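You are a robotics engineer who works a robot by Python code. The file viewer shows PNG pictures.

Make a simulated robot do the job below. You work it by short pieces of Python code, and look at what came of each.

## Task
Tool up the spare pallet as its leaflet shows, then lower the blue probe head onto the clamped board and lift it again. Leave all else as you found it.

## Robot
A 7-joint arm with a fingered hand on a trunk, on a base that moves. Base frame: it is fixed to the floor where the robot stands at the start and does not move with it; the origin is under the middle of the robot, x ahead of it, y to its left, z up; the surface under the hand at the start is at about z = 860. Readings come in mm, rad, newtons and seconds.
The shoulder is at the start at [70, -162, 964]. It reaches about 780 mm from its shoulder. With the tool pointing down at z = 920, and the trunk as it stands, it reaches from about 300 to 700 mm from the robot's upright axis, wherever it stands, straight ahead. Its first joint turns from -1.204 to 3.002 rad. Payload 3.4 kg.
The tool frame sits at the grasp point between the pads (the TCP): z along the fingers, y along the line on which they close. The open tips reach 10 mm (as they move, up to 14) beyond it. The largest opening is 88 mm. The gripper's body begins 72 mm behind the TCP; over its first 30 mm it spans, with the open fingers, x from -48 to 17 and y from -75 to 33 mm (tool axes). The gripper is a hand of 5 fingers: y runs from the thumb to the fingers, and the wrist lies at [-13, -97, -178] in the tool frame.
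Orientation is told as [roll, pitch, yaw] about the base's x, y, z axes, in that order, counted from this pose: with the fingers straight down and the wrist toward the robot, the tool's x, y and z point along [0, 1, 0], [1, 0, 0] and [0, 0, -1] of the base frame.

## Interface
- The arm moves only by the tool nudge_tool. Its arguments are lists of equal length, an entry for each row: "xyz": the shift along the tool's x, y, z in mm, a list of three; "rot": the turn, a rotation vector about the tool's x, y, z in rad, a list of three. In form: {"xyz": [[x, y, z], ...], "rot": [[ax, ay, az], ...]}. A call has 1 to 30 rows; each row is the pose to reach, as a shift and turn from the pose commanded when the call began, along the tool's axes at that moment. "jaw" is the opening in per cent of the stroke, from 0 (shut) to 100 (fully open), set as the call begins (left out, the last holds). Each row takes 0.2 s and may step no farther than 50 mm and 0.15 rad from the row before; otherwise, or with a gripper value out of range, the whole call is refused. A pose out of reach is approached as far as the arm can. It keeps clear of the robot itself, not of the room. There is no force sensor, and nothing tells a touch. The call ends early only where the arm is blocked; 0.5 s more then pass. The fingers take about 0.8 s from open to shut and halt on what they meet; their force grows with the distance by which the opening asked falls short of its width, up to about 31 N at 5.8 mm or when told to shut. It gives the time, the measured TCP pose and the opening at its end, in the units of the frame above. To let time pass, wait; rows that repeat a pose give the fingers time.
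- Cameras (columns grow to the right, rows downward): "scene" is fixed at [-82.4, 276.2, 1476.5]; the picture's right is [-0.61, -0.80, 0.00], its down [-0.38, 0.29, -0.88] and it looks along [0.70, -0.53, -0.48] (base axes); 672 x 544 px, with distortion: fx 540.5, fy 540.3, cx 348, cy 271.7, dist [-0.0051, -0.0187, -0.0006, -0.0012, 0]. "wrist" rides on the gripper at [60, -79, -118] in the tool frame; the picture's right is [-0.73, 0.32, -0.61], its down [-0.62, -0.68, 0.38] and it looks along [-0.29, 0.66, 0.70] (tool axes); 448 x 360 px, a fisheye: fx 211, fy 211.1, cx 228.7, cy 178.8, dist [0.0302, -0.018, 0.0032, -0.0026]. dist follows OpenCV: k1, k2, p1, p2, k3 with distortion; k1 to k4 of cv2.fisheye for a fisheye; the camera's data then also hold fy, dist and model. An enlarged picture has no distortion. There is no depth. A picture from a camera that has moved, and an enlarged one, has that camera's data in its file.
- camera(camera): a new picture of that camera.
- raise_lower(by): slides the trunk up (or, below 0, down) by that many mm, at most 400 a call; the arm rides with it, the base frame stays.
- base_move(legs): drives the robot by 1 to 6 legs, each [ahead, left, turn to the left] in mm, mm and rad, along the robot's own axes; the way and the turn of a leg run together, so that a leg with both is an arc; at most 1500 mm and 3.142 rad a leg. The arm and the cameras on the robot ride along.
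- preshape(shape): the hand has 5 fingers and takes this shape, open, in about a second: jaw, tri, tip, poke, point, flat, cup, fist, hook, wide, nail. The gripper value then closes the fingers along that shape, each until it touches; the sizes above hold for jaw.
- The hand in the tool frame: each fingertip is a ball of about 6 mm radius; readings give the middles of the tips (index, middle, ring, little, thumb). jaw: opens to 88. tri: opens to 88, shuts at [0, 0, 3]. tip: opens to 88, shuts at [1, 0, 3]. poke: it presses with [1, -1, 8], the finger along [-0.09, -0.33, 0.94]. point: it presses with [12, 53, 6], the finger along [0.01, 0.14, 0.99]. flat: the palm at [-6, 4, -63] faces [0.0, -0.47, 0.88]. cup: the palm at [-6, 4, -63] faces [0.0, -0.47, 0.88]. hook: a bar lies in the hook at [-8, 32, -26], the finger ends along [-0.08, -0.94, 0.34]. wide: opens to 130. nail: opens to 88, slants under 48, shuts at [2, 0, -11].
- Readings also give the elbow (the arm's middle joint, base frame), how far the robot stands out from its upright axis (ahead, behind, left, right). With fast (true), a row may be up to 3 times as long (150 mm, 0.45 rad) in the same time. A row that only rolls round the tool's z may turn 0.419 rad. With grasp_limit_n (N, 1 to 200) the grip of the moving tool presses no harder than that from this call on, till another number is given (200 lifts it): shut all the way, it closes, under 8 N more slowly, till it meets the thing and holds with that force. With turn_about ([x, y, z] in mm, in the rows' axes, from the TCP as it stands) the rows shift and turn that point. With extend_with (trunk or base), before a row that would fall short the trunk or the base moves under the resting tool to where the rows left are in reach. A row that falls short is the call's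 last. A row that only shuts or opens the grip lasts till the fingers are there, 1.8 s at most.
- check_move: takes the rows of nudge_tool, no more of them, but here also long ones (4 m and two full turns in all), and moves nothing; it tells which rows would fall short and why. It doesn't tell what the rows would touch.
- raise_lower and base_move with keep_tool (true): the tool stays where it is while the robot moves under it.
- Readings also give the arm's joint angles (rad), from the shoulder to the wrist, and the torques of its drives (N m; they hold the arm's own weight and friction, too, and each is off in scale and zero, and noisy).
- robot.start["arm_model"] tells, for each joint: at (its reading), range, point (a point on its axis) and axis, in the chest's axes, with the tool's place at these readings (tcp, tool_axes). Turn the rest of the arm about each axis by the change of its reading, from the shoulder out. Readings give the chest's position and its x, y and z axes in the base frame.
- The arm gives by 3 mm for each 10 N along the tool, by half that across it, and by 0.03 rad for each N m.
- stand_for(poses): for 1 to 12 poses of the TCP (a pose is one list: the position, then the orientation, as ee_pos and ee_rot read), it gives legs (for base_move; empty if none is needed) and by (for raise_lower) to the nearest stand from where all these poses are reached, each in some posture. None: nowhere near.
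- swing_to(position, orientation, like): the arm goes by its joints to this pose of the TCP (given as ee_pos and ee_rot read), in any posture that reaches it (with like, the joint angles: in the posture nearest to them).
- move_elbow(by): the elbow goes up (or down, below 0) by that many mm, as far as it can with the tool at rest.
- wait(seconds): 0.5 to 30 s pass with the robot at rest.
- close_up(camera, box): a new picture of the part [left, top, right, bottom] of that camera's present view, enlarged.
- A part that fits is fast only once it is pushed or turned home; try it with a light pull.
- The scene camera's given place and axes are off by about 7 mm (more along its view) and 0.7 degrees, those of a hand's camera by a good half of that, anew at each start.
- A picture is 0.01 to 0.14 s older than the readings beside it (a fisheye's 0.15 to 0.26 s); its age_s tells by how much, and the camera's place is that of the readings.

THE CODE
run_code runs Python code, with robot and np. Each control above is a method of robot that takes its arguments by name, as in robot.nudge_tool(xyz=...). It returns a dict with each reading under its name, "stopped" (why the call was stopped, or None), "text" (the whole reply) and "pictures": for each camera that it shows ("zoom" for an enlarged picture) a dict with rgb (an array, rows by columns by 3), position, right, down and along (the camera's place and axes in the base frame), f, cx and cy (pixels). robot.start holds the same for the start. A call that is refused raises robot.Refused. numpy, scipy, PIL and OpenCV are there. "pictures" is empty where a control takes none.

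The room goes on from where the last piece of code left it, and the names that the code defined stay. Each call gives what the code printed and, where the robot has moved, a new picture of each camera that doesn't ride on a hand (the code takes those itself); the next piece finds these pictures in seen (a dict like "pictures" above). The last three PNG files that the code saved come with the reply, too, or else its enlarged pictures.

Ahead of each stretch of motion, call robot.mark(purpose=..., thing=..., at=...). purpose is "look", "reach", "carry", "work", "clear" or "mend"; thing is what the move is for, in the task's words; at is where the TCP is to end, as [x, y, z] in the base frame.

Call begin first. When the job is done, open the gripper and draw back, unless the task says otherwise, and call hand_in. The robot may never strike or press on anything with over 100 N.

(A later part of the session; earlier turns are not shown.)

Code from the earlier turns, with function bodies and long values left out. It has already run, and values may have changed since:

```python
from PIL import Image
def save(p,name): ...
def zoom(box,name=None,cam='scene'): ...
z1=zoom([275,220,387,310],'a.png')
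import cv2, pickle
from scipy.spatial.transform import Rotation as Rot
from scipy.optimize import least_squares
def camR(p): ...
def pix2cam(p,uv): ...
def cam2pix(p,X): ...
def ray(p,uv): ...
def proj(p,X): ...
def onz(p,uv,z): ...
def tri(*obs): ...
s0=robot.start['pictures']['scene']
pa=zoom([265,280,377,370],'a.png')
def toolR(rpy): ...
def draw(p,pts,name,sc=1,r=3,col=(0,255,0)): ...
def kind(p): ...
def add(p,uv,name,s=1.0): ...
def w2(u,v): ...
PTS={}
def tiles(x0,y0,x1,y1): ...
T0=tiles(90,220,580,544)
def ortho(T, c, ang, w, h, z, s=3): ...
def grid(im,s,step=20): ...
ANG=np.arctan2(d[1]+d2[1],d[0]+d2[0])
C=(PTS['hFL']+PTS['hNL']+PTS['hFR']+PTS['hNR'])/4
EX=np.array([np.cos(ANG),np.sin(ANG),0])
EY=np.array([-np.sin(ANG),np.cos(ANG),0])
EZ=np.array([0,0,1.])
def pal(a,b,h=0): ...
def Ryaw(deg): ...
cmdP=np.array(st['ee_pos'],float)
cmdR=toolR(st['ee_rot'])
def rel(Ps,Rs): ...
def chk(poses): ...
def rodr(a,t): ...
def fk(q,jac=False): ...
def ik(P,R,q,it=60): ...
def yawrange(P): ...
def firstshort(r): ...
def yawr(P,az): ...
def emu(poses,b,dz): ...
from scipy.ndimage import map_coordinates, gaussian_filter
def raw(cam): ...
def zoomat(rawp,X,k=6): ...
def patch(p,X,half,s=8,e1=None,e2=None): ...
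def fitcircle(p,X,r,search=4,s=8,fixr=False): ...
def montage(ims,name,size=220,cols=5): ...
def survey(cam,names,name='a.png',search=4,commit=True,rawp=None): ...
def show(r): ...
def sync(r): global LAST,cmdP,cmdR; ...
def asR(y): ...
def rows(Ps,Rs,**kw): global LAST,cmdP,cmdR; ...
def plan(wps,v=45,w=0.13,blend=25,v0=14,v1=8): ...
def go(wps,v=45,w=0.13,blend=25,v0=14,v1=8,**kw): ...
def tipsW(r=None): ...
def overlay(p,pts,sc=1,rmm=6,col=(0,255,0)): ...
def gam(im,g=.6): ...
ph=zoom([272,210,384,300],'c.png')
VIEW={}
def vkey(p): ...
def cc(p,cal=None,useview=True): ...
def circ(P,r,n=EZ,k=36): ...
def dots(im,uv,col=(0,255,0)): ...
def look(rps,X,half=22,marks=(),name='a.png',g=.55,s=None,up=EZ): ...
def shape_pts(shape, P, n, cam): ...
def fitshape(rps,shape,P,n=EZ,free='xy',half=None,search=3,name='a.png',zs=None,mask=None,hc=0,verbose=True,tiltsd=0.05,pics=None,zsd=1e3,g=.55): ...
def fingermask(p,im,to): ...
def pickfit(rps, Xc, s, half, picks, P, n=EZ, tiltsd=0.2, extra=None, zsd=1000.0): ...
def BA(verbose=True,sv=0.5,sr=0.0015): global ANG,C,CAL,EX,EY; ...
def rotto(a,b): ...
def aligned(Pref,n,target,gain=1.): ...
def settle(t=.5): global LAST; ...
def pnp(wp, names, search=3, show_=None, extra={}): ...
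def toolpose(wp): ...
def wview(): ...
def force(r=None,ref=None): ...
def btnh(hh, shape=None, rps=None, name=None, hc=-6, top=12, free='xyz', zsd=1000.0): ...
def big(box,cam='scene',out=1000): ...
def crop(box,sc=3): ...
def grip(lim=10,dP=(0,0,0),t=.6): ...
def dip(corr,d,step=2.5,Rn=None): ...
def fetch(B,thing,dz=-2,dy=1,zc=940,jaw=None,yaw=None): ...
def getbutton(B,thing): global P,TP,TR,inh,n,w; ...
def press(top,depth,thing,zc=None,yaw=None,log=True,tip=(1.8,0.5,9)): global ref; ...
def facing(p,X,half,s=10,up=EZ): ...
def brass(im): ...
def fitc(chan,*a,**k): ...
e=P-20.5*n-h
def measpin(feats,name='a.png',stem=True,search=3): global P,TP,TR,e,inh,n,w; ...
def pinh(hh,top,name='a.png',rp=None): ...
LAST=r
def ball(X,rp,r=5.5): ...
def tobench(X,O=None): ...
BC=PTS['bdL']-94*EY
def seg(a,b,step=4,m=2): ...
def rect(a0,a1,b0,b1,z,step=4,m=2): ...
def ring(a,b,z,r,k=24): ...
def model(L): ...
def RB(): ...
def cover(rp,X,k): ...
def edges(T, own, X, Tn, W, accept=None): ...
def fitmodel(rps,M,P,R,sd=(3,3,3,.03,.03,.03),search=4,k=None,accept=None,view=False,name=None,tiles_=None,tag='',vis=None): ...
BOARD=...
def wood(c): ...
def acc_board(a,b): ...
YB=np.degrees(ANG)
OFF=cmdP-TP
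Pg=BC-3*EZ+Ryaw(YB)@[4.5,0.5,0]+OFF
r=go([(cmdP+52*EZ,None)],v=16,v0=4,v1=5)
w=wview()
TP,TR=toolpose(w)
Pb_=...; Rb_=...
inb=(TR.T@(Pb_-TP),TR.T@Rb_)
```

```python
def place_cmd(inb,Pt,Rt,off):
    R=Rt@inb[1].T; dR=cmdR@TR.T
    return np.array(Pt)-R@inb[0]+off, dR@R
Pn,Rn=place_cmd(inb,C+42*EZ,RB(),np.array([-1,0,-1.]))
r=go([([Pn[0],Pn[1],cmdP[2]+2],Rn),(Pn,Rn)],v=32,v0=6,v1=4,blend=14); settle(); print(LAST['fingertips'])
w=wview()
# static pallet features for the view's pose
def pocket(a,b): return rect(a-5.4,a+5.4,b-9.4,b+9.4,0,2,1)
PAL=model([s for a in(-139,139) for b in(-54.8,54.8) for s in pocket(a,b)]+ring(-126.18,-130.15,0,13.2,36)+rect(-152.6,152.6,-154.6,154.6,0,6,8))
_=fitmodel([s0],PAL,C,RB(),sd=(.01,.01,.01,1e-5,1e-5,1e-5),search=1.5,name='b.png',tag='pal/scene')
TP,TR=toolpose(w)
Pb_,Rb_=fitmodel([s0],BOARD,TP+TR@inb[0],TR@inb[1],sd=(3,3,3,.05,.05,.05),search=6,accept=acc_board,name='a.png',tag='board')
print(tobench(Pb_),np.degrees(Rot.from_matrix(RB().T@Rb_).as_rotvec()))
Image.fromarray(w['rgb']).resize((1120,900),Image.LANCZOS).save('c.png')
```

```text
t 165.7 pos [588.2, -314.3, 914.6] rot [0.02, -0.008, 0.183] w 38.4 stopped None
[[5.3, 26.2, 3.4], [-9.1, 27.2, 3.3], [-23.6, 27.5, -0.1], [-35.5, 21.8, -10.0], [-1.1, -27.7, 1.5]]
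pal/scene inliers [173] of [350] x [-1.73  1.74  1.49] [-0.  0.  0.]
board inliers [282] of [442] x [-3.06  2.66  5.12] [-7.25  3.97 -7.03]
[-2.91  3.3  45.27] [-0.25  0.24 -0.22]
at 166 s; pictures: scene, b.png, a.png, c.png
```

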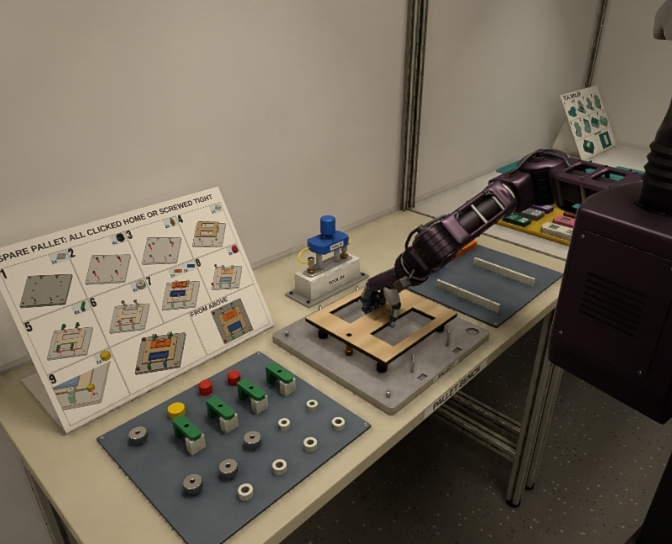

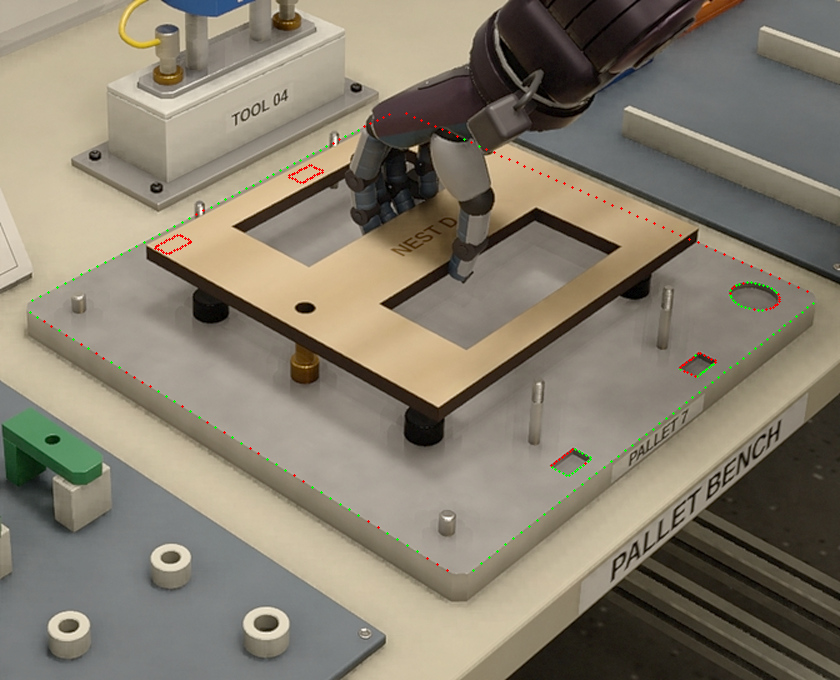

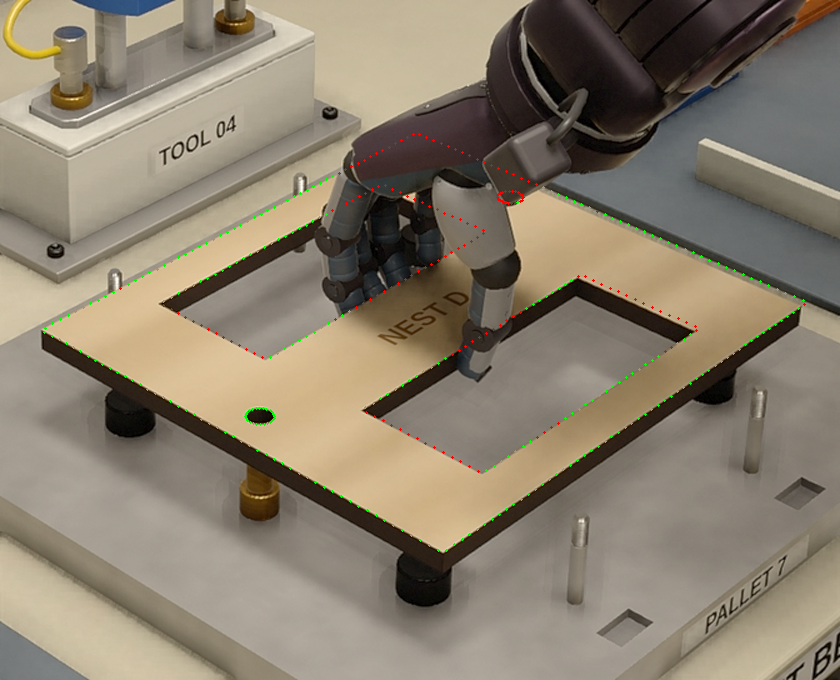

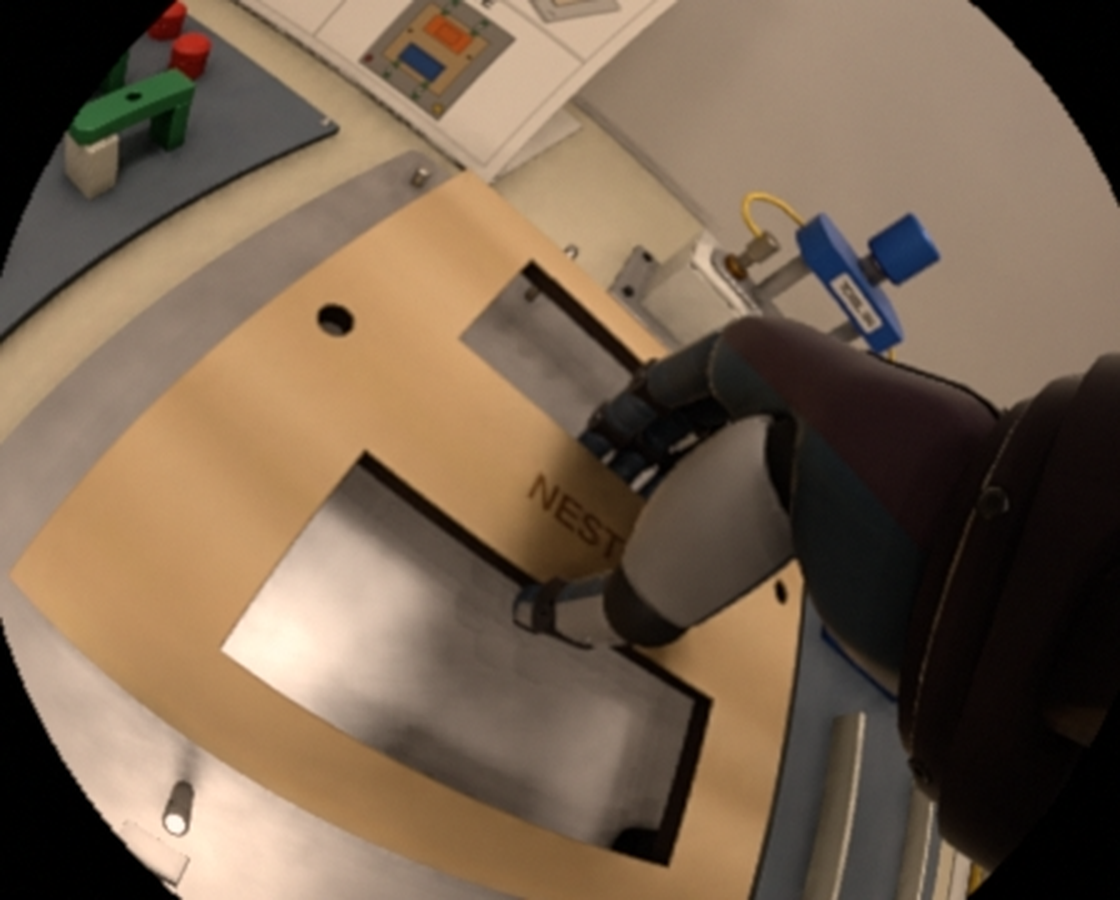

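```python
import inspect
def robust(r,fs): return np.sign(r)*fs*np.sqrt(np.log1p((r/fs)**2))
def fitmodel(rps,M,P,R,sd=(3,3,3,.03,.03,.03),search=4,k=None,accept=None,view=False,name=None,tiles_=None,tag='',vis=None,pw=1.5):
    P=np.array(P,float);Q,Tn=M; sd=np.array(sd,float)
    CV=tiles_ or [cover(rp,P+Q@R.T,(k or 4) if kind(rp)=='wrist' else 6) for rp in rps]; fitmodel.CV=CV
    x=np.zeros(6)
    if view: x=VIEW.get(vkey(rps[0]),np.zeros(6)).copy()
    def state(x):
        if view: VIEW[vkey(rps[0])]=x.copy(); return P,R
        return P+x[:3],Rot.from_rotvec(x[3:]).as_matrix()@R
    for W,fs in((search,search/4),(min(search,2),.4),(1,.2),(.6,.15)):
        p_,r_=state(x); E=[edges(T,own,p_+Q@r_.T,Tn@r_.T,W,accept) for T,own in CV]
        if vis is not None: E=[(e[0],e[1]*vis(rp,p_,r_)) for e,rp in zip(E,rps)]
        def res(x,split=False):
            p_,r_=state(x);X=p_+Q@r_.T;TT=Tn@r_.T;o=[]
            for rp,(e,wt) in zip(rps,E):
                q=cc(rp);nr=np.cross(e@camR(q).T,TT);nr/=np.linalg.norm(nr,axis=1,keepdims=True)+1e-9
                d=((X-q['position'])*nr).sum(1); o.append(d if split else robust(d,fs)*wt)
            return o if split else np.concatenate(o+[x/sd*.3*pw])
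        x=least_squares(res,x,x_scale=[1,1,1,.01,.01,.01]).x
    p_,r_=state(x); rr=res(x,True); ok=[(np.abs(a)<.25)&(e[1]>.2) for a,e in zip(rr,E)]
    fitmodel.n=[int(o.sum()) for o in ok]; fitmodel.rr=rr; fitmodel.E=E
    print(tag,'inliers',fitmodel.n,'of',[int((c[1]>=0).sum()) for c in CV],'x',x[:3],x[3:]*1000)
    if name:
        ims=[]
        for rp,o,c in zip(rps,ok,CV):
            X=p_+Q@r_.T; kk=c[1]>=0
            if not kk.any(): continue
            uv=proj(cc(rp),X[kk]); lo,hi=uv.min(0)-8,uv.max(0)+8;H,Wd=rp['rgb'].shape[:2]
            p=zoom([int(max(lo[0],0)),int(max(lo[1],0)),int(min(hi[0],Wd)),int(min(hi[1],H))],None,kind(rp)); sc=680/p['rgb'].shape[0]
            im=np.ascontiguousarray(gam(cv2.resize(p['rgb'],None,fx=sc,fy=sc,interpolation=cv2.INTER_CUBIC),.7)); u=(proj(cc(p),X)+.5)*sc-.5
            dots(im,u[o]);dots(im,u[~o&kk],(255,0,0));ims.append(im)
        Image.fromarray(np.hstack(ims)).save(name)
    return p_,r_
for p in T0: p['f32']=gaussian_filter(gam(p['rgb'],.7).astype(np.float32),(.7,.7,0))
def own0(X,T=None):
    T=T or T0; m=np.array([np.abs((proj(cc(p),X)-[336,272])/[336,272]).max(1) for p in T]); o=m.argmin(0); o[m.min(0)>.95]=-1; return T,o
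def edgeoff(a,b,z=0,W=2,O=None,step=1.5):
    O=C if O is None else O
    Q,Tn=seg((*a,z),(*b,z),step,1); X=O+Q@RB().T; T,o=own0(X); e,wt=edges(T,o,X,Tn@RB().T,W); q=cc(T[0]); d=e@camR(q).T
    I=q['position']+d*((X[0,2]-q['position'][2])/(d[:,2]-1e-12))[:,None]; I=tobench(I,O)[wt>.1]
    return round(float(np.median(I[:,0 if a[0]==b[0] else 1])),2) if len(I) else None
for a in(-139,139):
    for b in(-54.8,54.8):
        print(a,b,[edgeoff((a+s*5.4,b-8),(a+s*5.4,b+8),W=1.2) for s in(-1,1)],[edgeoff((a-4,b+s*9.4),(a+4,b+s*9.4),W=1.2) for s in(-1,1)])
print([edgeoff((s*152.6,-140),(s*152.6,140)) for s in(-1,1)],[edgeoff((-140,s*154.6),(140,s*154.6)) for s in(-1,1)])
ims=[]
for a,b in((-117,54.8),(-117,-54.8),(117,54.8),(117,-54.8),(-128,135),(128,135)):
    X=pal(a,b); T,o=own0([X+19*EZ]); im,to,back=facing(T[o[0]],X+19*EZ,24,8); im=gam(im,.7)
    for m in ([circ(X,3),circ(X+28*EZ,3),circ(X+38.5*EZ,1.5)] if abs(a)<120 else [circ(X,4),circ(X+11*EZ,3.2)]): dots(im,to(m))
    ims.append((im,f'{a},{b}'))
montage(ims,'a.png',385,3)
```

```text
-139 -54.8 [-144.54, -133.6] [-64.63, -45.6]
-139 54.8 [-144.49, -133.54] [45.59, 64.48]
139 -54.8 [133.46, 144.34] [-64.31, -45.35]
139 54.8 [133.56, 144.4] [45.71, 64.62]
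[-153.06, 152.94] [-155.2, 155.32]
at 166 s; pictures: a.png
```

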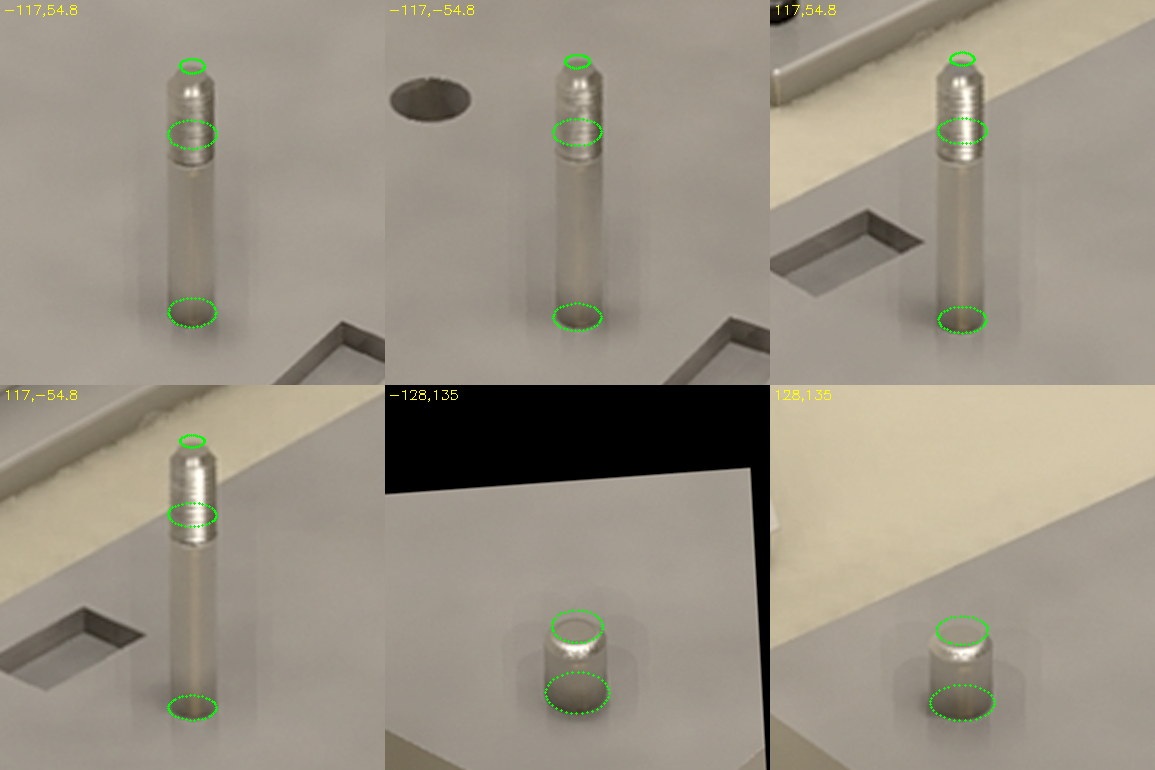

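```python
def pocket(a,b): return rect(a-5.47,a+5.47,b-9.48,b+9.48,0,1.5,1)
PALL=[s for a in(-139,139) for b in(-55.05,55.05) for s in pocket(a,b)]+ring(-126.18,-130.15,0,13.2,36)+rect(-153.05,152.95,-155.2,155.3,0,5,8)
tb=tobench(PTS['c1']); 
PAL=model(PALL); PALC=model(PALL+ring(*tb,3.6,16))
def notwood(a,b): return ~(wood(a)&(a[...,0]>a[...,2]*1.45))&~(wood(b)&(b[...,0]>b[...,2]*1.45))
VIEW.pop(vkey(w),None); pnp(w,['c1'])
fitmodel([w],PALC,C,RB(),sd=(1.5,1.5,1,.0015,.0015,.002),view=True,search=2,name='b.png',tag='view')
TP,TR=toolpose(w)
Pb_,Rb_=fitmodel([s0,w],BOARD,TP+TR@inb[0],TR@inb[1],sd=(3,3,3,.05,.05,.05),search=4,accept=acc_board,name='a.png',tag='board')
print(tobench(Pb_),np.degrees(Rot.from_matrix(RB().T@Rb_).as_rotvec()),'TP-cmd',TP-cmdP)
inb=(TR.T@(Pb_-TP),TR.T@Rb_)
for nm,q in(('L',[0,94.1,-9]),('R',[35,-94.1,-9])): print(nm,tobench(Pb_+Rb_@q)-[q[0],q[1],0])
```

```text
pnp ['c1'] [1.15 0.14 0.95] [ 1.06 -1.14 -0.96] rms 0.03
view inliers [63] of [228] x [2.09 0.38 1.13] [-0.01 -1.14  0.9 ]
board inliers [314, 83] of [442, 400] x [-0.92 -0.52 -0.14] [ 0.84 -0.59 -1.17]
[ 0.98 -0.1  41.25] [ 0.16 -0.16  0.17] TP-cmd [2.89 0.58 0.4 ]
L [ 0.73 -0.08 32.51]
R [ 1.28  0.03 32.09]
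at 166 s; pictures: b.png, a.png
```

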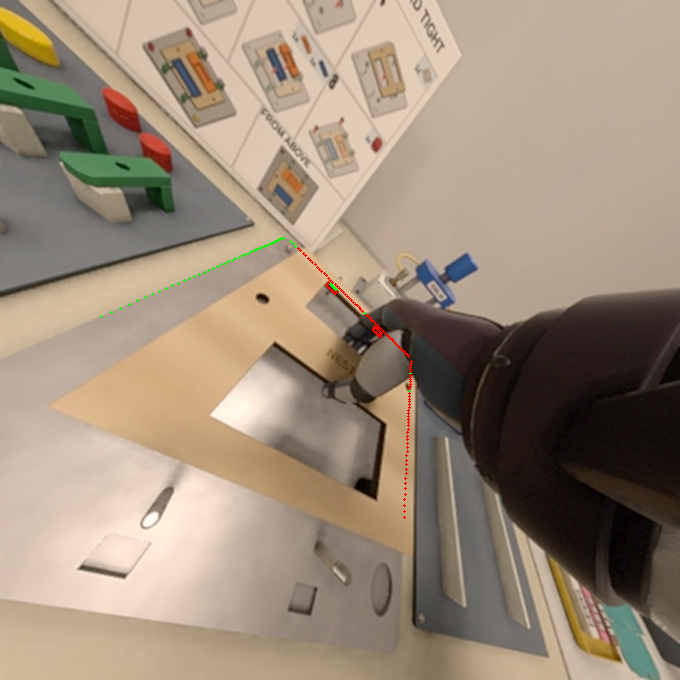

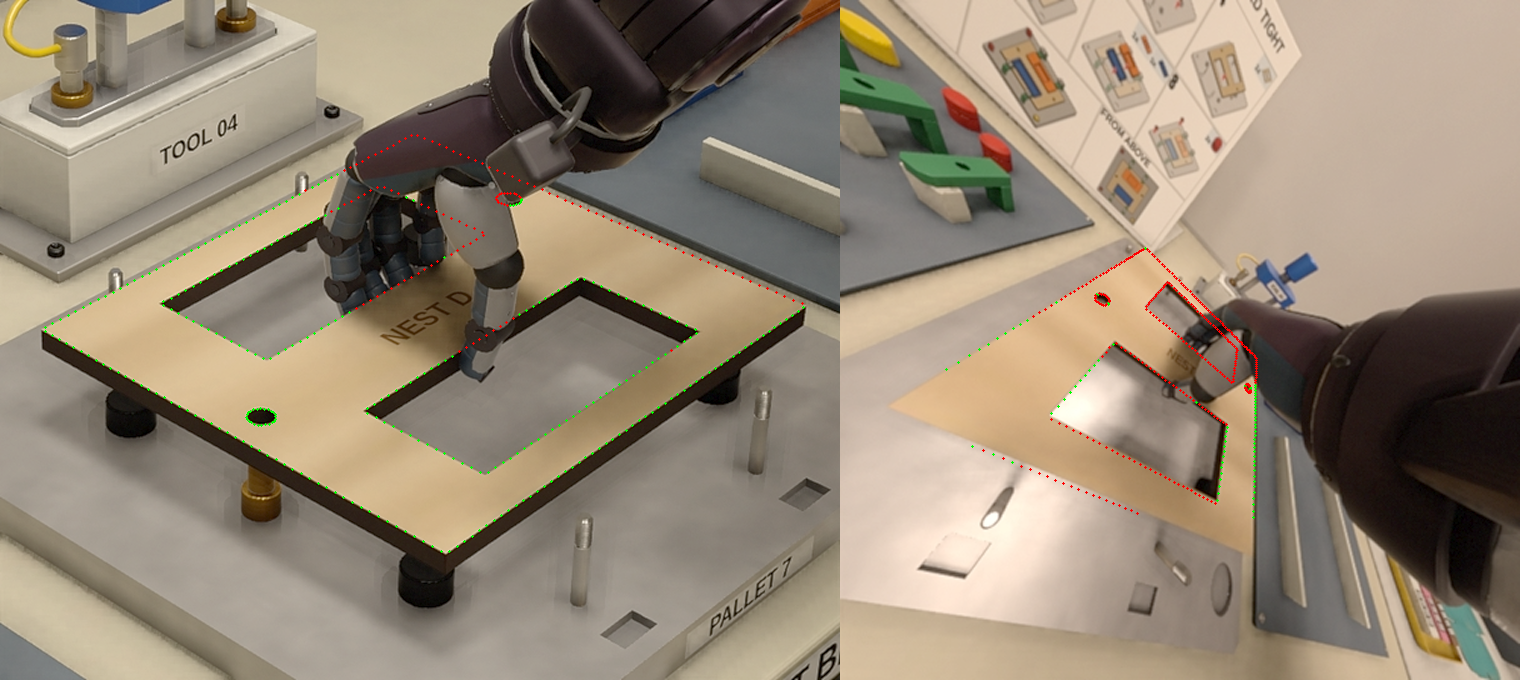

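```python
ref=LAST; P1=cmdP-1.0*EX
r=rows([P1-z*EZ for z in(2,5,8,11,14,17,20,22.5)],[cmdR]*8); settle(); show(LAST); print(force(ref=ref),np.array(LAST['ee_pos'])-cmdP)
Pb_,Rb_=fitmodel([s0],BOARD,C+21*EZ,RB(),sd=(.2,.2,3,.05,.05,.01),search=4,accept=acc_board,name='a.png',tag='board')
print(tobench(Pb_),np.degrees(Rot.from_matrix(RB().T@Rb_).as_rotvec()))
```

```text
t 168.4 pos [586.9, -314.4, 893.6] rot [0.018, -0.01, 0.183] w 38.1 stopped None
[-2.19 -0.62 -5.53] [1.23 1.75 1.27]
board inliers [320] of [442] x [-0.31 -0.26 -0.14] [-1.34 -0.07 -0.61]
[-0.35 -0.21 20.86] [-0.08  0.01 -0.04]
at 168 s; pictures: scene, a.png
```

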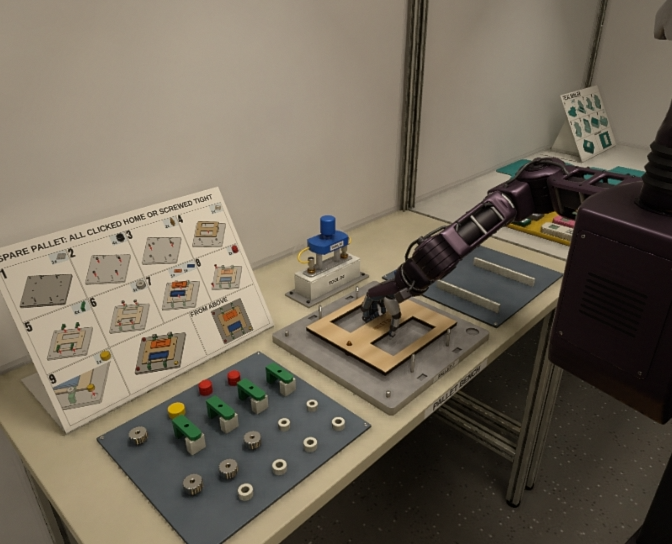

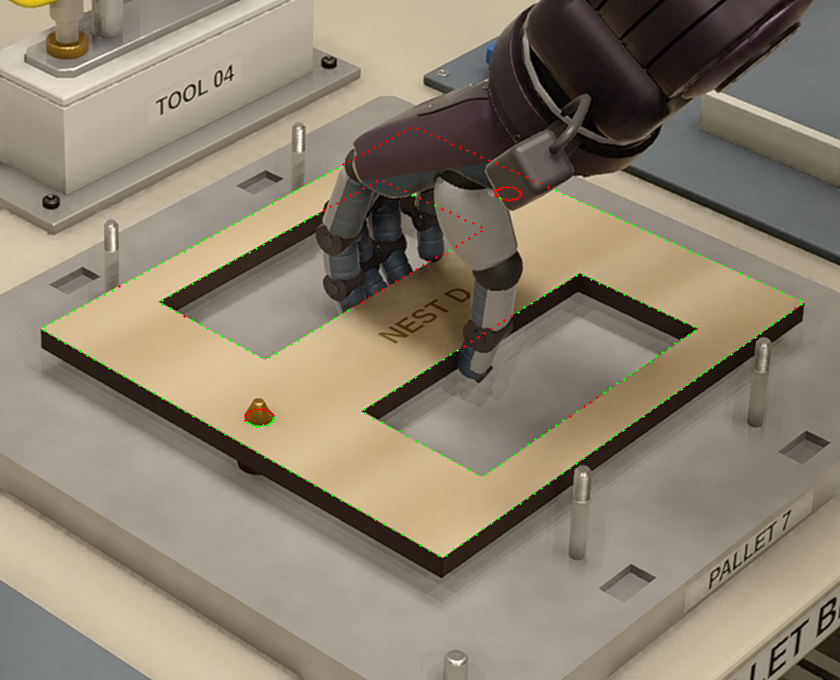

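```python
BASE=np.array(LAST['robot x, y, heading']); print(BASE, LAST['trunk travel left (down, up)'])
def emu2(poses,b,dz=0):
    cur=np.array(LAST['robot x, y, heading']); th=np.degrees(cur[2])-b[2]; Rb=Rot.from_euler('z',th,degrees=True).as_matrix()
    return chk([(Rb@(np.array(p,float)-[b[0],b[1],dz])+[cur[0],cur[1],0],y+th) for p,y in poses])['text'].split('\nfingertips')[0][:150]
Y1,Y2=YB+90,YB-90; U=50*EZ
for b in[(170,-130,0),(170,-180,0),(190,-160,0),(140,-200,15)]:
    print(b,emu2([(PTS['c3']+U,60),(PTS['c4']+U,Y1),(PTS['c4'],Y1),(pal(124,-55,70),Y1),(pal(124,-55,27),Y1),(PTS['c3']+U,Y1),(PTS['c3'],Y1),(pal(124,55,70),Y1),(pal(124,55,27),Y1)],b))
for b in[(30,-120,0),(40,-60,0),(60,-100,0)]:
    print(b,emu2([(PTS['c2']+U,60),(PTS['c2'],Y1),(PTS['c2']+U,Y1),(pal(-50,50,70),10),(pal(-124,-55,70),Y2),(pal(-124,-55,27),Y2)],b),'|',emu2([(PTS['c1']+U,60),(PTS['c1'],Y1),(PTS['c1']+U,Y1),(pal(-50,100,70),10),(pal(-124,55,70),Y2),(pal(-124,55,27),Y2)],b))
# chest corners from two scene pictures
for uv1,uv2 in(((437,305),(580,207)),((422,462),(551,365))):
    p1=dict(cc(s0));p2=dict(cc(s0));p1['position']=p1['position']-[58.2,-80.8,0];p2['position']=p2['position']-[103.7,-340.8,0]
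    print('chest corner',tri((p1,uv1),(p2,uv2)))
Image.fromarray(grid(gam(ortho(T0,PTS['c2'],ANG,70,90,PTS['c2'][2],10),.7),10,5)).save('a.png')
X=PTS['c2']+9*EY-15*EZ; T,o=own0([X]); im,n_=patch(T[o[0]],X,36,10,-EX,-EZ); Image.fromarray(grid(gam(im,.55),10,5)).save('b.png')
```

```text
[ 103.7 -340.9    0. ] [-686.0, 254.0]
(170, -130, 0) every row is in reach
(170, -180, 0) every row is in reach
(190, -160, 0) every row is in reach
(140, -200, 15) every row is in reach
(30, -120, 0) every row is in reach | every row is in reach
(40, -60, 0) would fall short: row 5 (row 5: joint 3, 6 at its end (1 is at the shoulder); short by 4.0 mm and 0.035 rad; another posture of the arm reaches the la | every row is in reach
(60, -100, 0) would fall short: row 5 (row 5: joint 3, 6 at its end (1 is at the shoulder); short by 15.0 mm and 0.175 rad; another posture of the arm reaches the l | would fall short: row 6 (row 6: joint 6, 7 at its end (1 is at the shoulder); short by 22.0 mm and 0.017 rad; another posture of the arm reaches the l
chest corner (array([  94.26,   98.42, 1278.28]), [1.91, 1.91])
chest corner (array([ 124.43,   48.88, 1046.12]), [11.86, 11.86])
at 168 s; pictures: scene, a.png, b.png
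```

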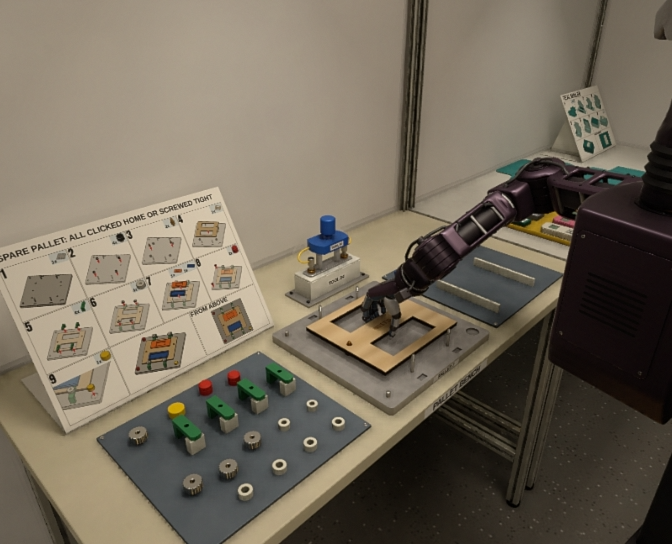

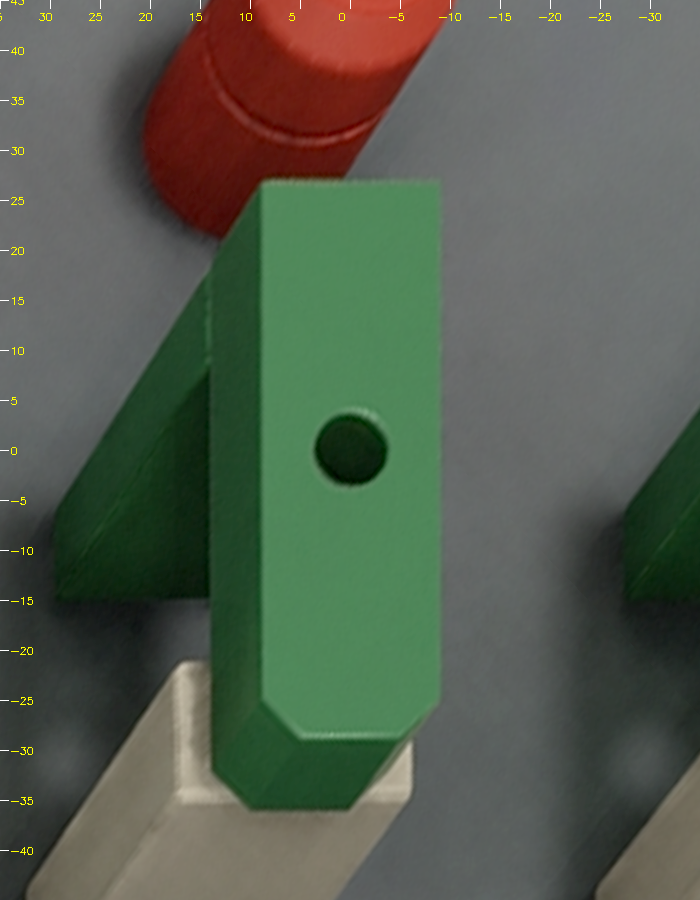

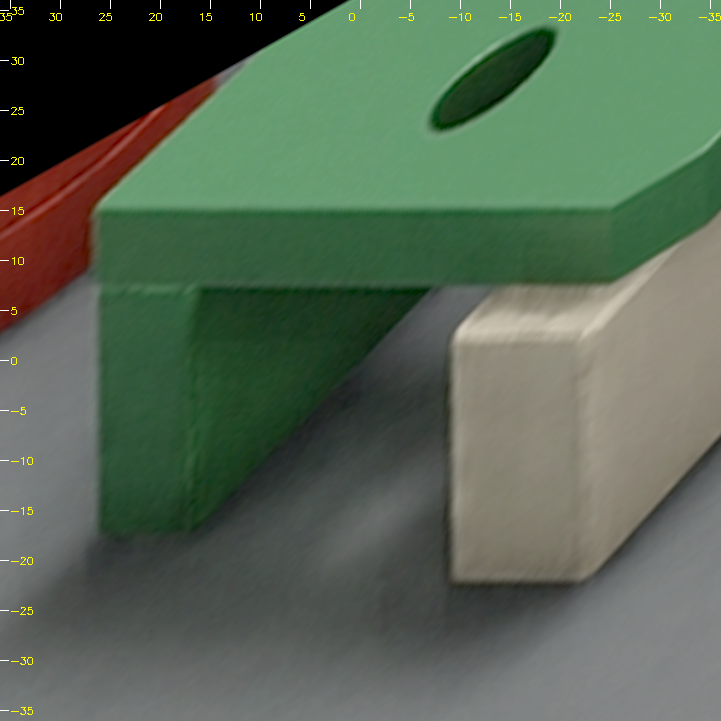

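```python
robot.mark(purpose='clear',thing='nest board',at=(cmdP+60*EZ).tolist())
r=rows([cmdP+1.5*EZ],[cmdR],jaw=72); settle()
Pb_,Rb_=fitmodel([s0],BOARD,C+21*EZ,RB(),sd=(.2,.2,3,.05,.05,.01),search=2,accept=acc_board,tag='board'); print(tobench(Pb_),np.degrees(Rot.from_matrix(RB().T@Rb_).as_rotvec()))
def gripc(K,yaw,sgn=1): return K+sgn*7*EX-1.2*EZ+Ryaw(yaw)@[0,0.5,0]
Pg=gripc(PTS['c4'],Y1); bm=np.array([170-103.7,-150+340.9,0])
robot.mark(purpose='reach',thing='first green clamp',at=Pg.tolist())
P0=cmdP.copy()
r=go([(P0+30*EZ,cmdR),([P0[0],P0[1],965],None),([Pg[0]-bm[0],Pg[1]-bm[1],958],Y1)],blend=25,w=.145)
r=robot.base_move(legs=[[bm[0],bm[1],0]]); show(r); print(r['robot x, y, heading'])
r=robot.preshape(shape='tri'); sync(r)
r=go([([Pg[0],Pg[1],925],Y1)],jaw=40,v=10); settle()
w=wview(); pnp(w,['c1','c2','c3','c4'],search=4,show_='c.png'); TP,TR=toolpose(w); print(TP-cmdP,LAST['joint angles'])
Image.fromarray(w['rgb']).resize((1120,900),Image.LANCZOS).save('b.png')
```

```text
board inliers [324] of [442] x [-0.3  -0.25 -0.11] [-1.43 -0.02 -0.75]
[-0.34 -0.2  20.89] [-0.08  0.01 -0.04]
t 172.8 pos [489.3, -94.9, 958.3] rot [-0.003, 0.003, 1.74] w 65.0 stopped None
t 174.8 pos [556.2, 97.1, 958.2] rot [-0.004, 0.004, 1.735] w 65.0 stopped None
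[165.0, -149.5, 0.0]
t 177.0 pos [555.7, 94.5, 923.3] rot [-0.004, 0.004, 1.735] w 36.0 stopped None
pnp ['c2', 'c3', 'c4'] [-0.79  0.49 -1.16] [0.38 0.92 0.34] rms 0.04
[-1.74 -0.28  0.09] [1.363, -0.087, -1.653, 1.396, 1.557, -0.852, -0.309]
at 177 s; pictures: scene, c.png, b.png
```

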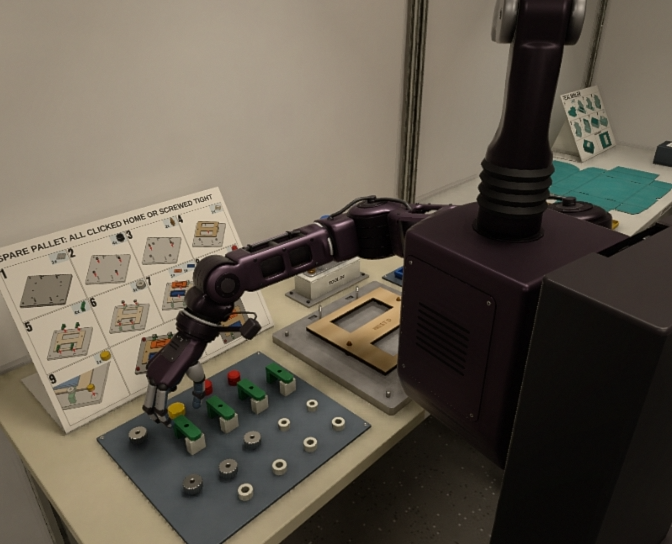

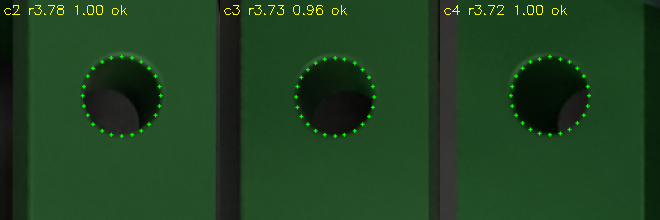

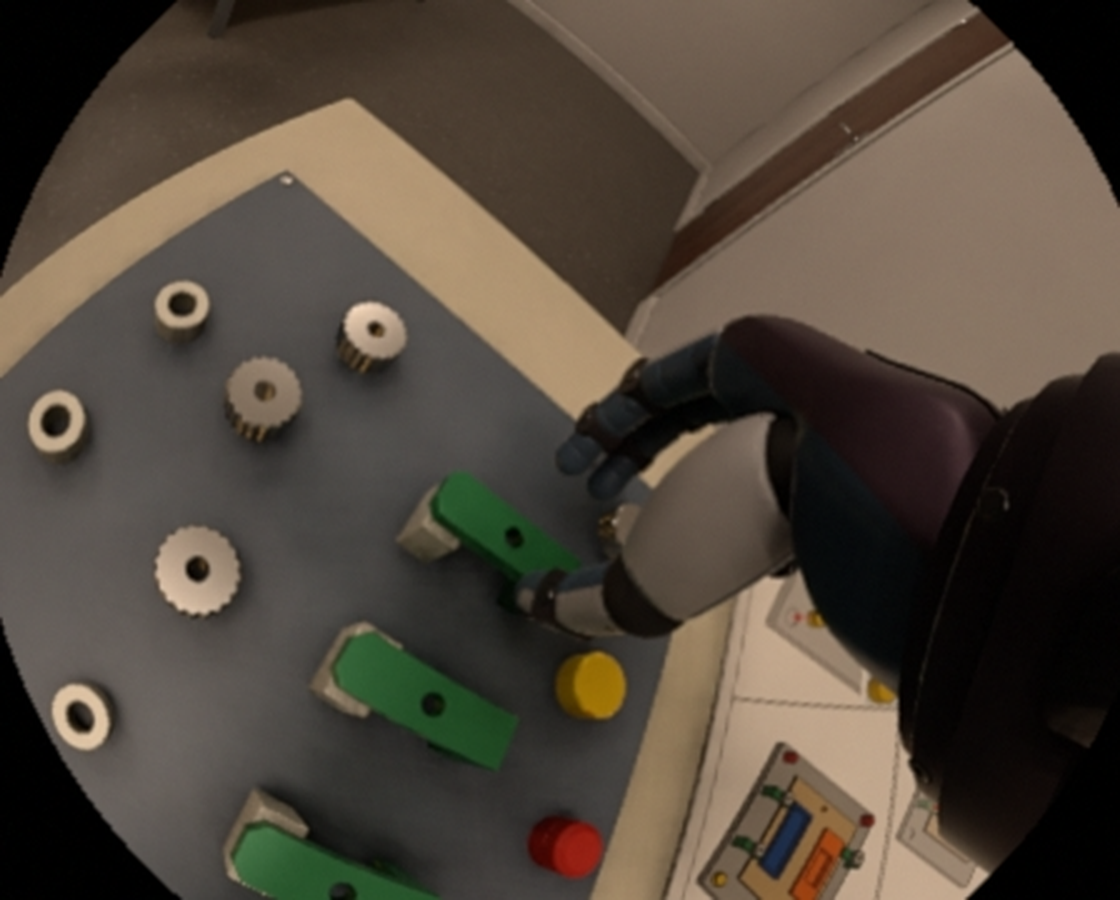

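```python
def prism(poly,z0,z1,step=1.5,top=True,bottom=True,m=.8):
    # edges with the normals of their two faces
    L=[];n=len(poly);poly=np.array(poly,float);N=[]
    for i in range(n):
        d=poly[(i+1)%n]-poly[i];N.append(np.array([d[1],-d[0],0])/np.linalg.norm(d))
    for i in range(n):
        a,b=poly[i],poly[(i+1)%n]
        if top: L.append((*seg((*a,z1),(*b,z1),step,m),N[i],EZ))
        if bottom: L.append((*seg((*a,z0),(*b,z0),step,m),N[i],-EZ))
        L.append((*seg((*a,z0),(*a,z1),step,m),N[i],N[i-1]))
    return L
def solid(L):
    M=model(L); N1=np.vstack([np.tile(l[2],(len(l[0]),1)) for l in L]);N2=np.vstack([np.tile(l[3],(len(l[0]),1)) for l in L])
    def vis(rp,p,r):
        d=(cc(rp)['position']-p)@r-M[0]; d/=np.linalg.norm(d,axis=1,keepdims=True)
        return (((d*N1).sum(1)>.05)|((d*N2).sum(1)>.05)).astype(float)
    return M,vis
CL,CLV=solid(prism([(27,-9),(27,9),(-25,9),(-29,5),(-29,-5),(-25,-9)],-7.8,0)+prism([(27,-9),(27,9),(17,9),(17,-9)],-32,-12,top=False)+[(*ring(0,0,0,3.65,24)[0],EZ,EZ)])
def green(c): return (c[...,1]>c[...,0]*1.18)&(c[...,1]>c[...,2]*1.15)
def acc_green(a,b): return green(a)|green(b)
OFF=cmdP-TP
K=PTS['c4']; r=go([(gripc(K,Y1)+OFF,Y1)],v=14,v1=5)
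grip(10,t=.6)
w=wview(); pnp(w,['c1','c2','c3']); TP,TR=toolpose(w)
Pk,Rk=fitmodel([s0,w],CL,K,RB(),sd=(2,2,1,.03,.03,.05),search=2.5,k=6,accept=acc_green,vis=CLV,name='a.png',tag='clamp')
inb=(TR.T@(Pk-TP),TR.T@Rk); print(inb[0],np.degrees(Rot.from_matrix(RB().T@Rk).as_rotvec()))
```

```text
t 178.3 pos [557.3, 96.0, 896.4] rot [0.0, 0.0, 1.735] w 35.1 stopped None
grip 15.0 [[6.7, 13.1, 3.0], [-7.4, 14.1, 3.2], [-20.9, -6.0, -50.9], [-29.9, -7.2, -57.4], [-0.6, -13.5, 1.1]]
pnp ['c3'] [-0.61 -0.59 -0.4 ] [-0.45  0.52 -0.08] rms 0.02
clamp inliers [142, 126] of [326, 326] x [-0.77  2.25  0.23] [-13.54   3.09   8.26]
[ 7.6   0.93 -1.28] [-0.74  0.3   0.47]
at 180 s; pictures: scene, a.png
```

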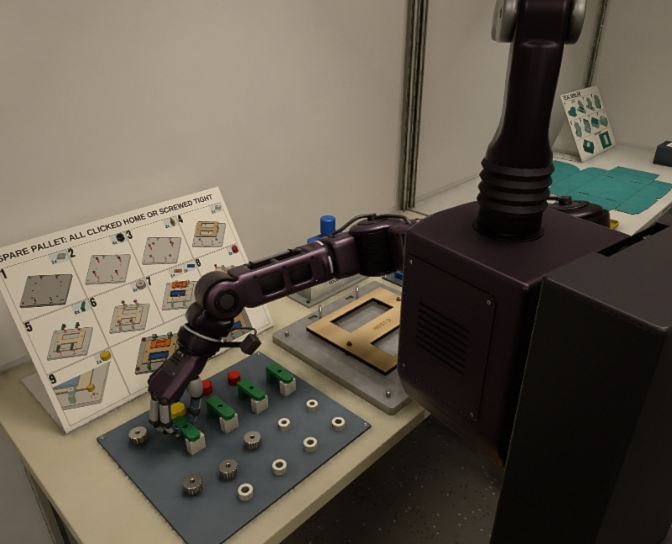

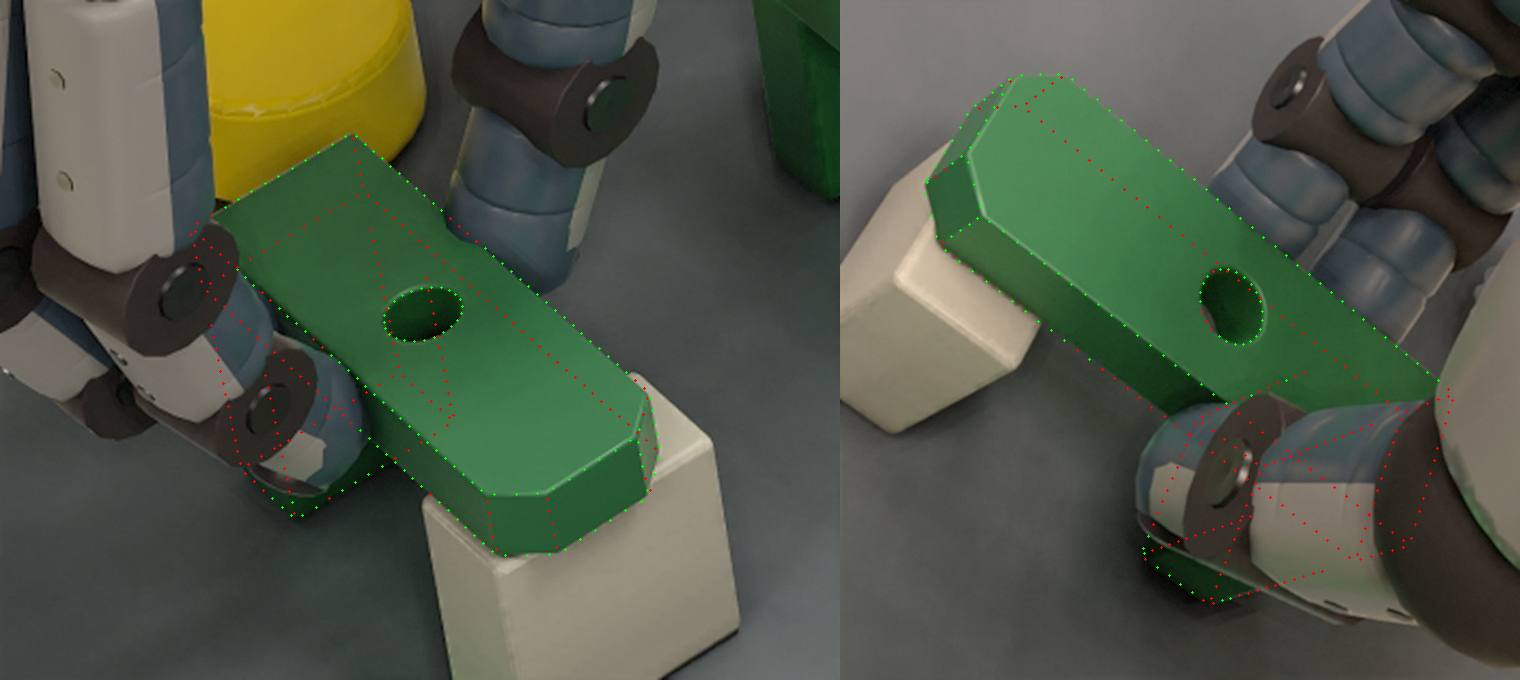

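```python
z1c=cc(z1)
for nm,uv,z in[('plate FL top',(58,446),868.5),('plate NL top',(202,523),868.5),('plate NR top',(565,334),868.5),('box NL bottom',(217,482),868.5),('box FL bottom',(120,433),868.5)]:
    print(nm,tobench(onz(z1c,uv,z)))
# vertical plane through the dock's middle
Xf=onz(z1c,(217,482),868.5);Xb=onz(z1c,(120,433),868.5); am=(tobench(Xf)[0]+tobench(Xb)[0])/2; print(am)
im,n_=patch(ph,pal(am,0,70),110,4,-EY,-EZ); Image.fromarray(grid(gam(im,.7),4,10)).save('a.png')
# leaflet's lower right corner
print(tobench(onz(cc(pa),(54,272),868)))
```

```text
plate FL top [264.46  23.49  -8.55]
plate NL top [185.55  23.53  -8.55]
plate NR top [ 187.55 -176.18   -8.55]
box NL bottom [202.7    0.03  -8.55]
box FL bottom [255.19   0.8   -8.55]
228.9451686444623
[184.51 120.76  -9.05]
at 180 s; pictures: a.png
```

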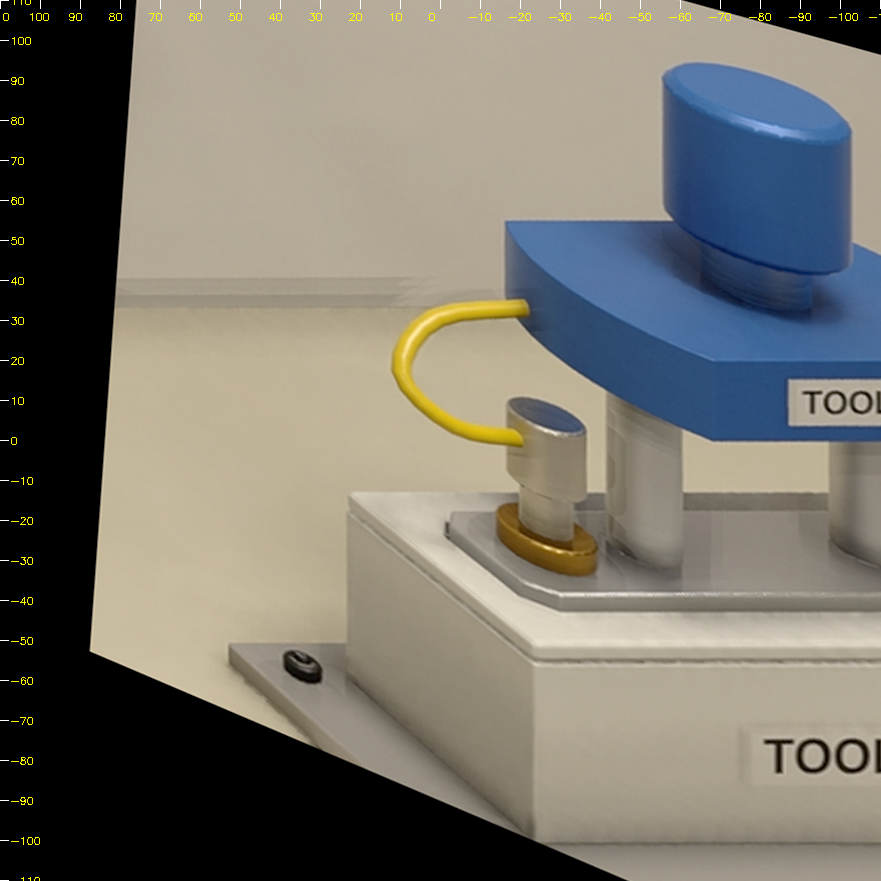

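```python
_cover=cover
def cover(rp,X,k):
    H,W=rp['rgb'].shape[:2]; uv=proj(cc(rp),X); cam=kind(rp); w_,h_=(W/k,H/k) if cam=='scene' else (W/k,W/k)
    todo=(uv[:,0]>4)&(uv[:,0]<W-4)&(uv[:,1]>4)&(uv[:,1]<H-4); own=np.full(len(X),-1); T=[]
    if cam=='wrist':
        v=(X-rp['position'])@camR(rp); todo&=np.degrees(np.arctan2(np.hypot(v[:,0],v[:,1]),v[:,2]))<63
    while todo.any() and len(T)<18:
        c=uv[todo]; inside=(np.abs(c[:,None]-c[None])<[w_*.4,h_*.4]).all(2); j=inside.sum(1).argmax(); m=c[inside[j]]; u,v=(m.min(0)+m.max(0))/2
        l=min(max(u-w_/2,0),W-w_);t=min(max(v-h_/2,0),H-h_)
        p=zoom([int(round(l)),int(round(t)),int(round(l+w_)),int(round(t+h_))],None,cam)
        q=proj(cc(p),X);hh,ww=p['rgb'].shape[:2]; ok=todo&(q[:,0]>12)&(q[:,0]<ww-12)&(q[:,1]>12)&(q[:,1]<hh-12)
        own[ok]=len(T); p['f32']=gaussian_filter(gam(p['rgb'],.7).astype(np.float32),(.7,.7,0)); T.append(p); todo&=~ok; todo[np.where((uv==c[j]).all(1))[0]]=False
    return T,own
# the seated board and the pallet together as the fixed reference
BP=tobench(Pb_); BRr=RB().T@Rb_
BOARDL=[(BP+BOARD[0]@BRr.T,BOARD[1]@BRr.T)]
WORLD=model(PALL+[(BOARDL[0][0][:-48],BOARDL[0][1][:-48])])
def viewfix(name=None,search=3):
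    global w,TP,TR
    w=wview(); fitmodel([w],WORLD,C,RB(),sd=(1.5,1.5,1,.0015,.0015,.002),view=True,search=search,name=name,tag='view',k=3.5); TP,TR=toolpose(w)
def measclamp(Kt,Rt,rps=None,name='a.png',vname=None):
    global Pk,Rk,inb,e,er
    viewfix(vname)
    Pk,Rk=fitmodel(rps or [s0,w],CL,TP+TR@inb[0],TR@inb[1],sd=(2,2,1,.05,.05,.05),search=2.5,k=6,accept=acc_green,vis=CLV,name=name,tag='clamp') if rps!='w' else fitmodel([w],CL,TP+TR@inb[0],TR@inb[1],sd=(2,2,.3,.05,.05,.05),search=2.5,k=6,accept=acc_green,vis=CLV,name=name,tag='clamp')
    inb=(TR.T@(Pk-TP),TR.T@Rk); e=Pk-Kt; er=np.degrees(Rot.from_matrix(Rk@Rt.T).as_rotvec())
    print('in hand',inb[0],'err',e,'deg',er,'heel',Pk+Rk@[22,0,-32]-(Kt+Rt@[22,0,-32]),'TP-cmd',TP-cmdP)
Kt=pal(117,-55.05,29); Rt=RB()
robot.mark(purpose='carry',thing='first green clamp',at=(Kt+7*EX).tolist())
Pn,Rn=place_cmd(inb,Kt+20.5*EZ,Rt,np.array([-.5,0,-.5])); P0=cmdP.copy()
r=go([([P0[0],P0[1],962],cmdR),([Pn[0],Pn[1],962],Rn),(Pn,Rn)],v=42,v0=6,v1=5,blend=22); settle()
measclamp(Kt,Rt,vname='b.png')
```

```text
t 184.8 pos [719.2, -355.6, 926.0] rot [-0.005, -0.014, 1.733] w 14.9 stopped None
view inliers [423] of [667] x [ 1.69 -0.73 -0.53] [ 0.75  1.51 -1.5 ]
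clamp inliers [122, 120] of [326, 326] x [-0.21 -0.1   0.14] [ -0.14  -3.3  -23.59]
in hand [ 7.82  0.87 -1.43] err [-0.6  -0.17 22.  ] deg [ 0.28 -0.03 -1.03] heel [-0.52 -0.41 22.03] TP-cmd [ 0.1  -0.02  1.84]
at 185 s; pictures: scene, b.png, a.png
```

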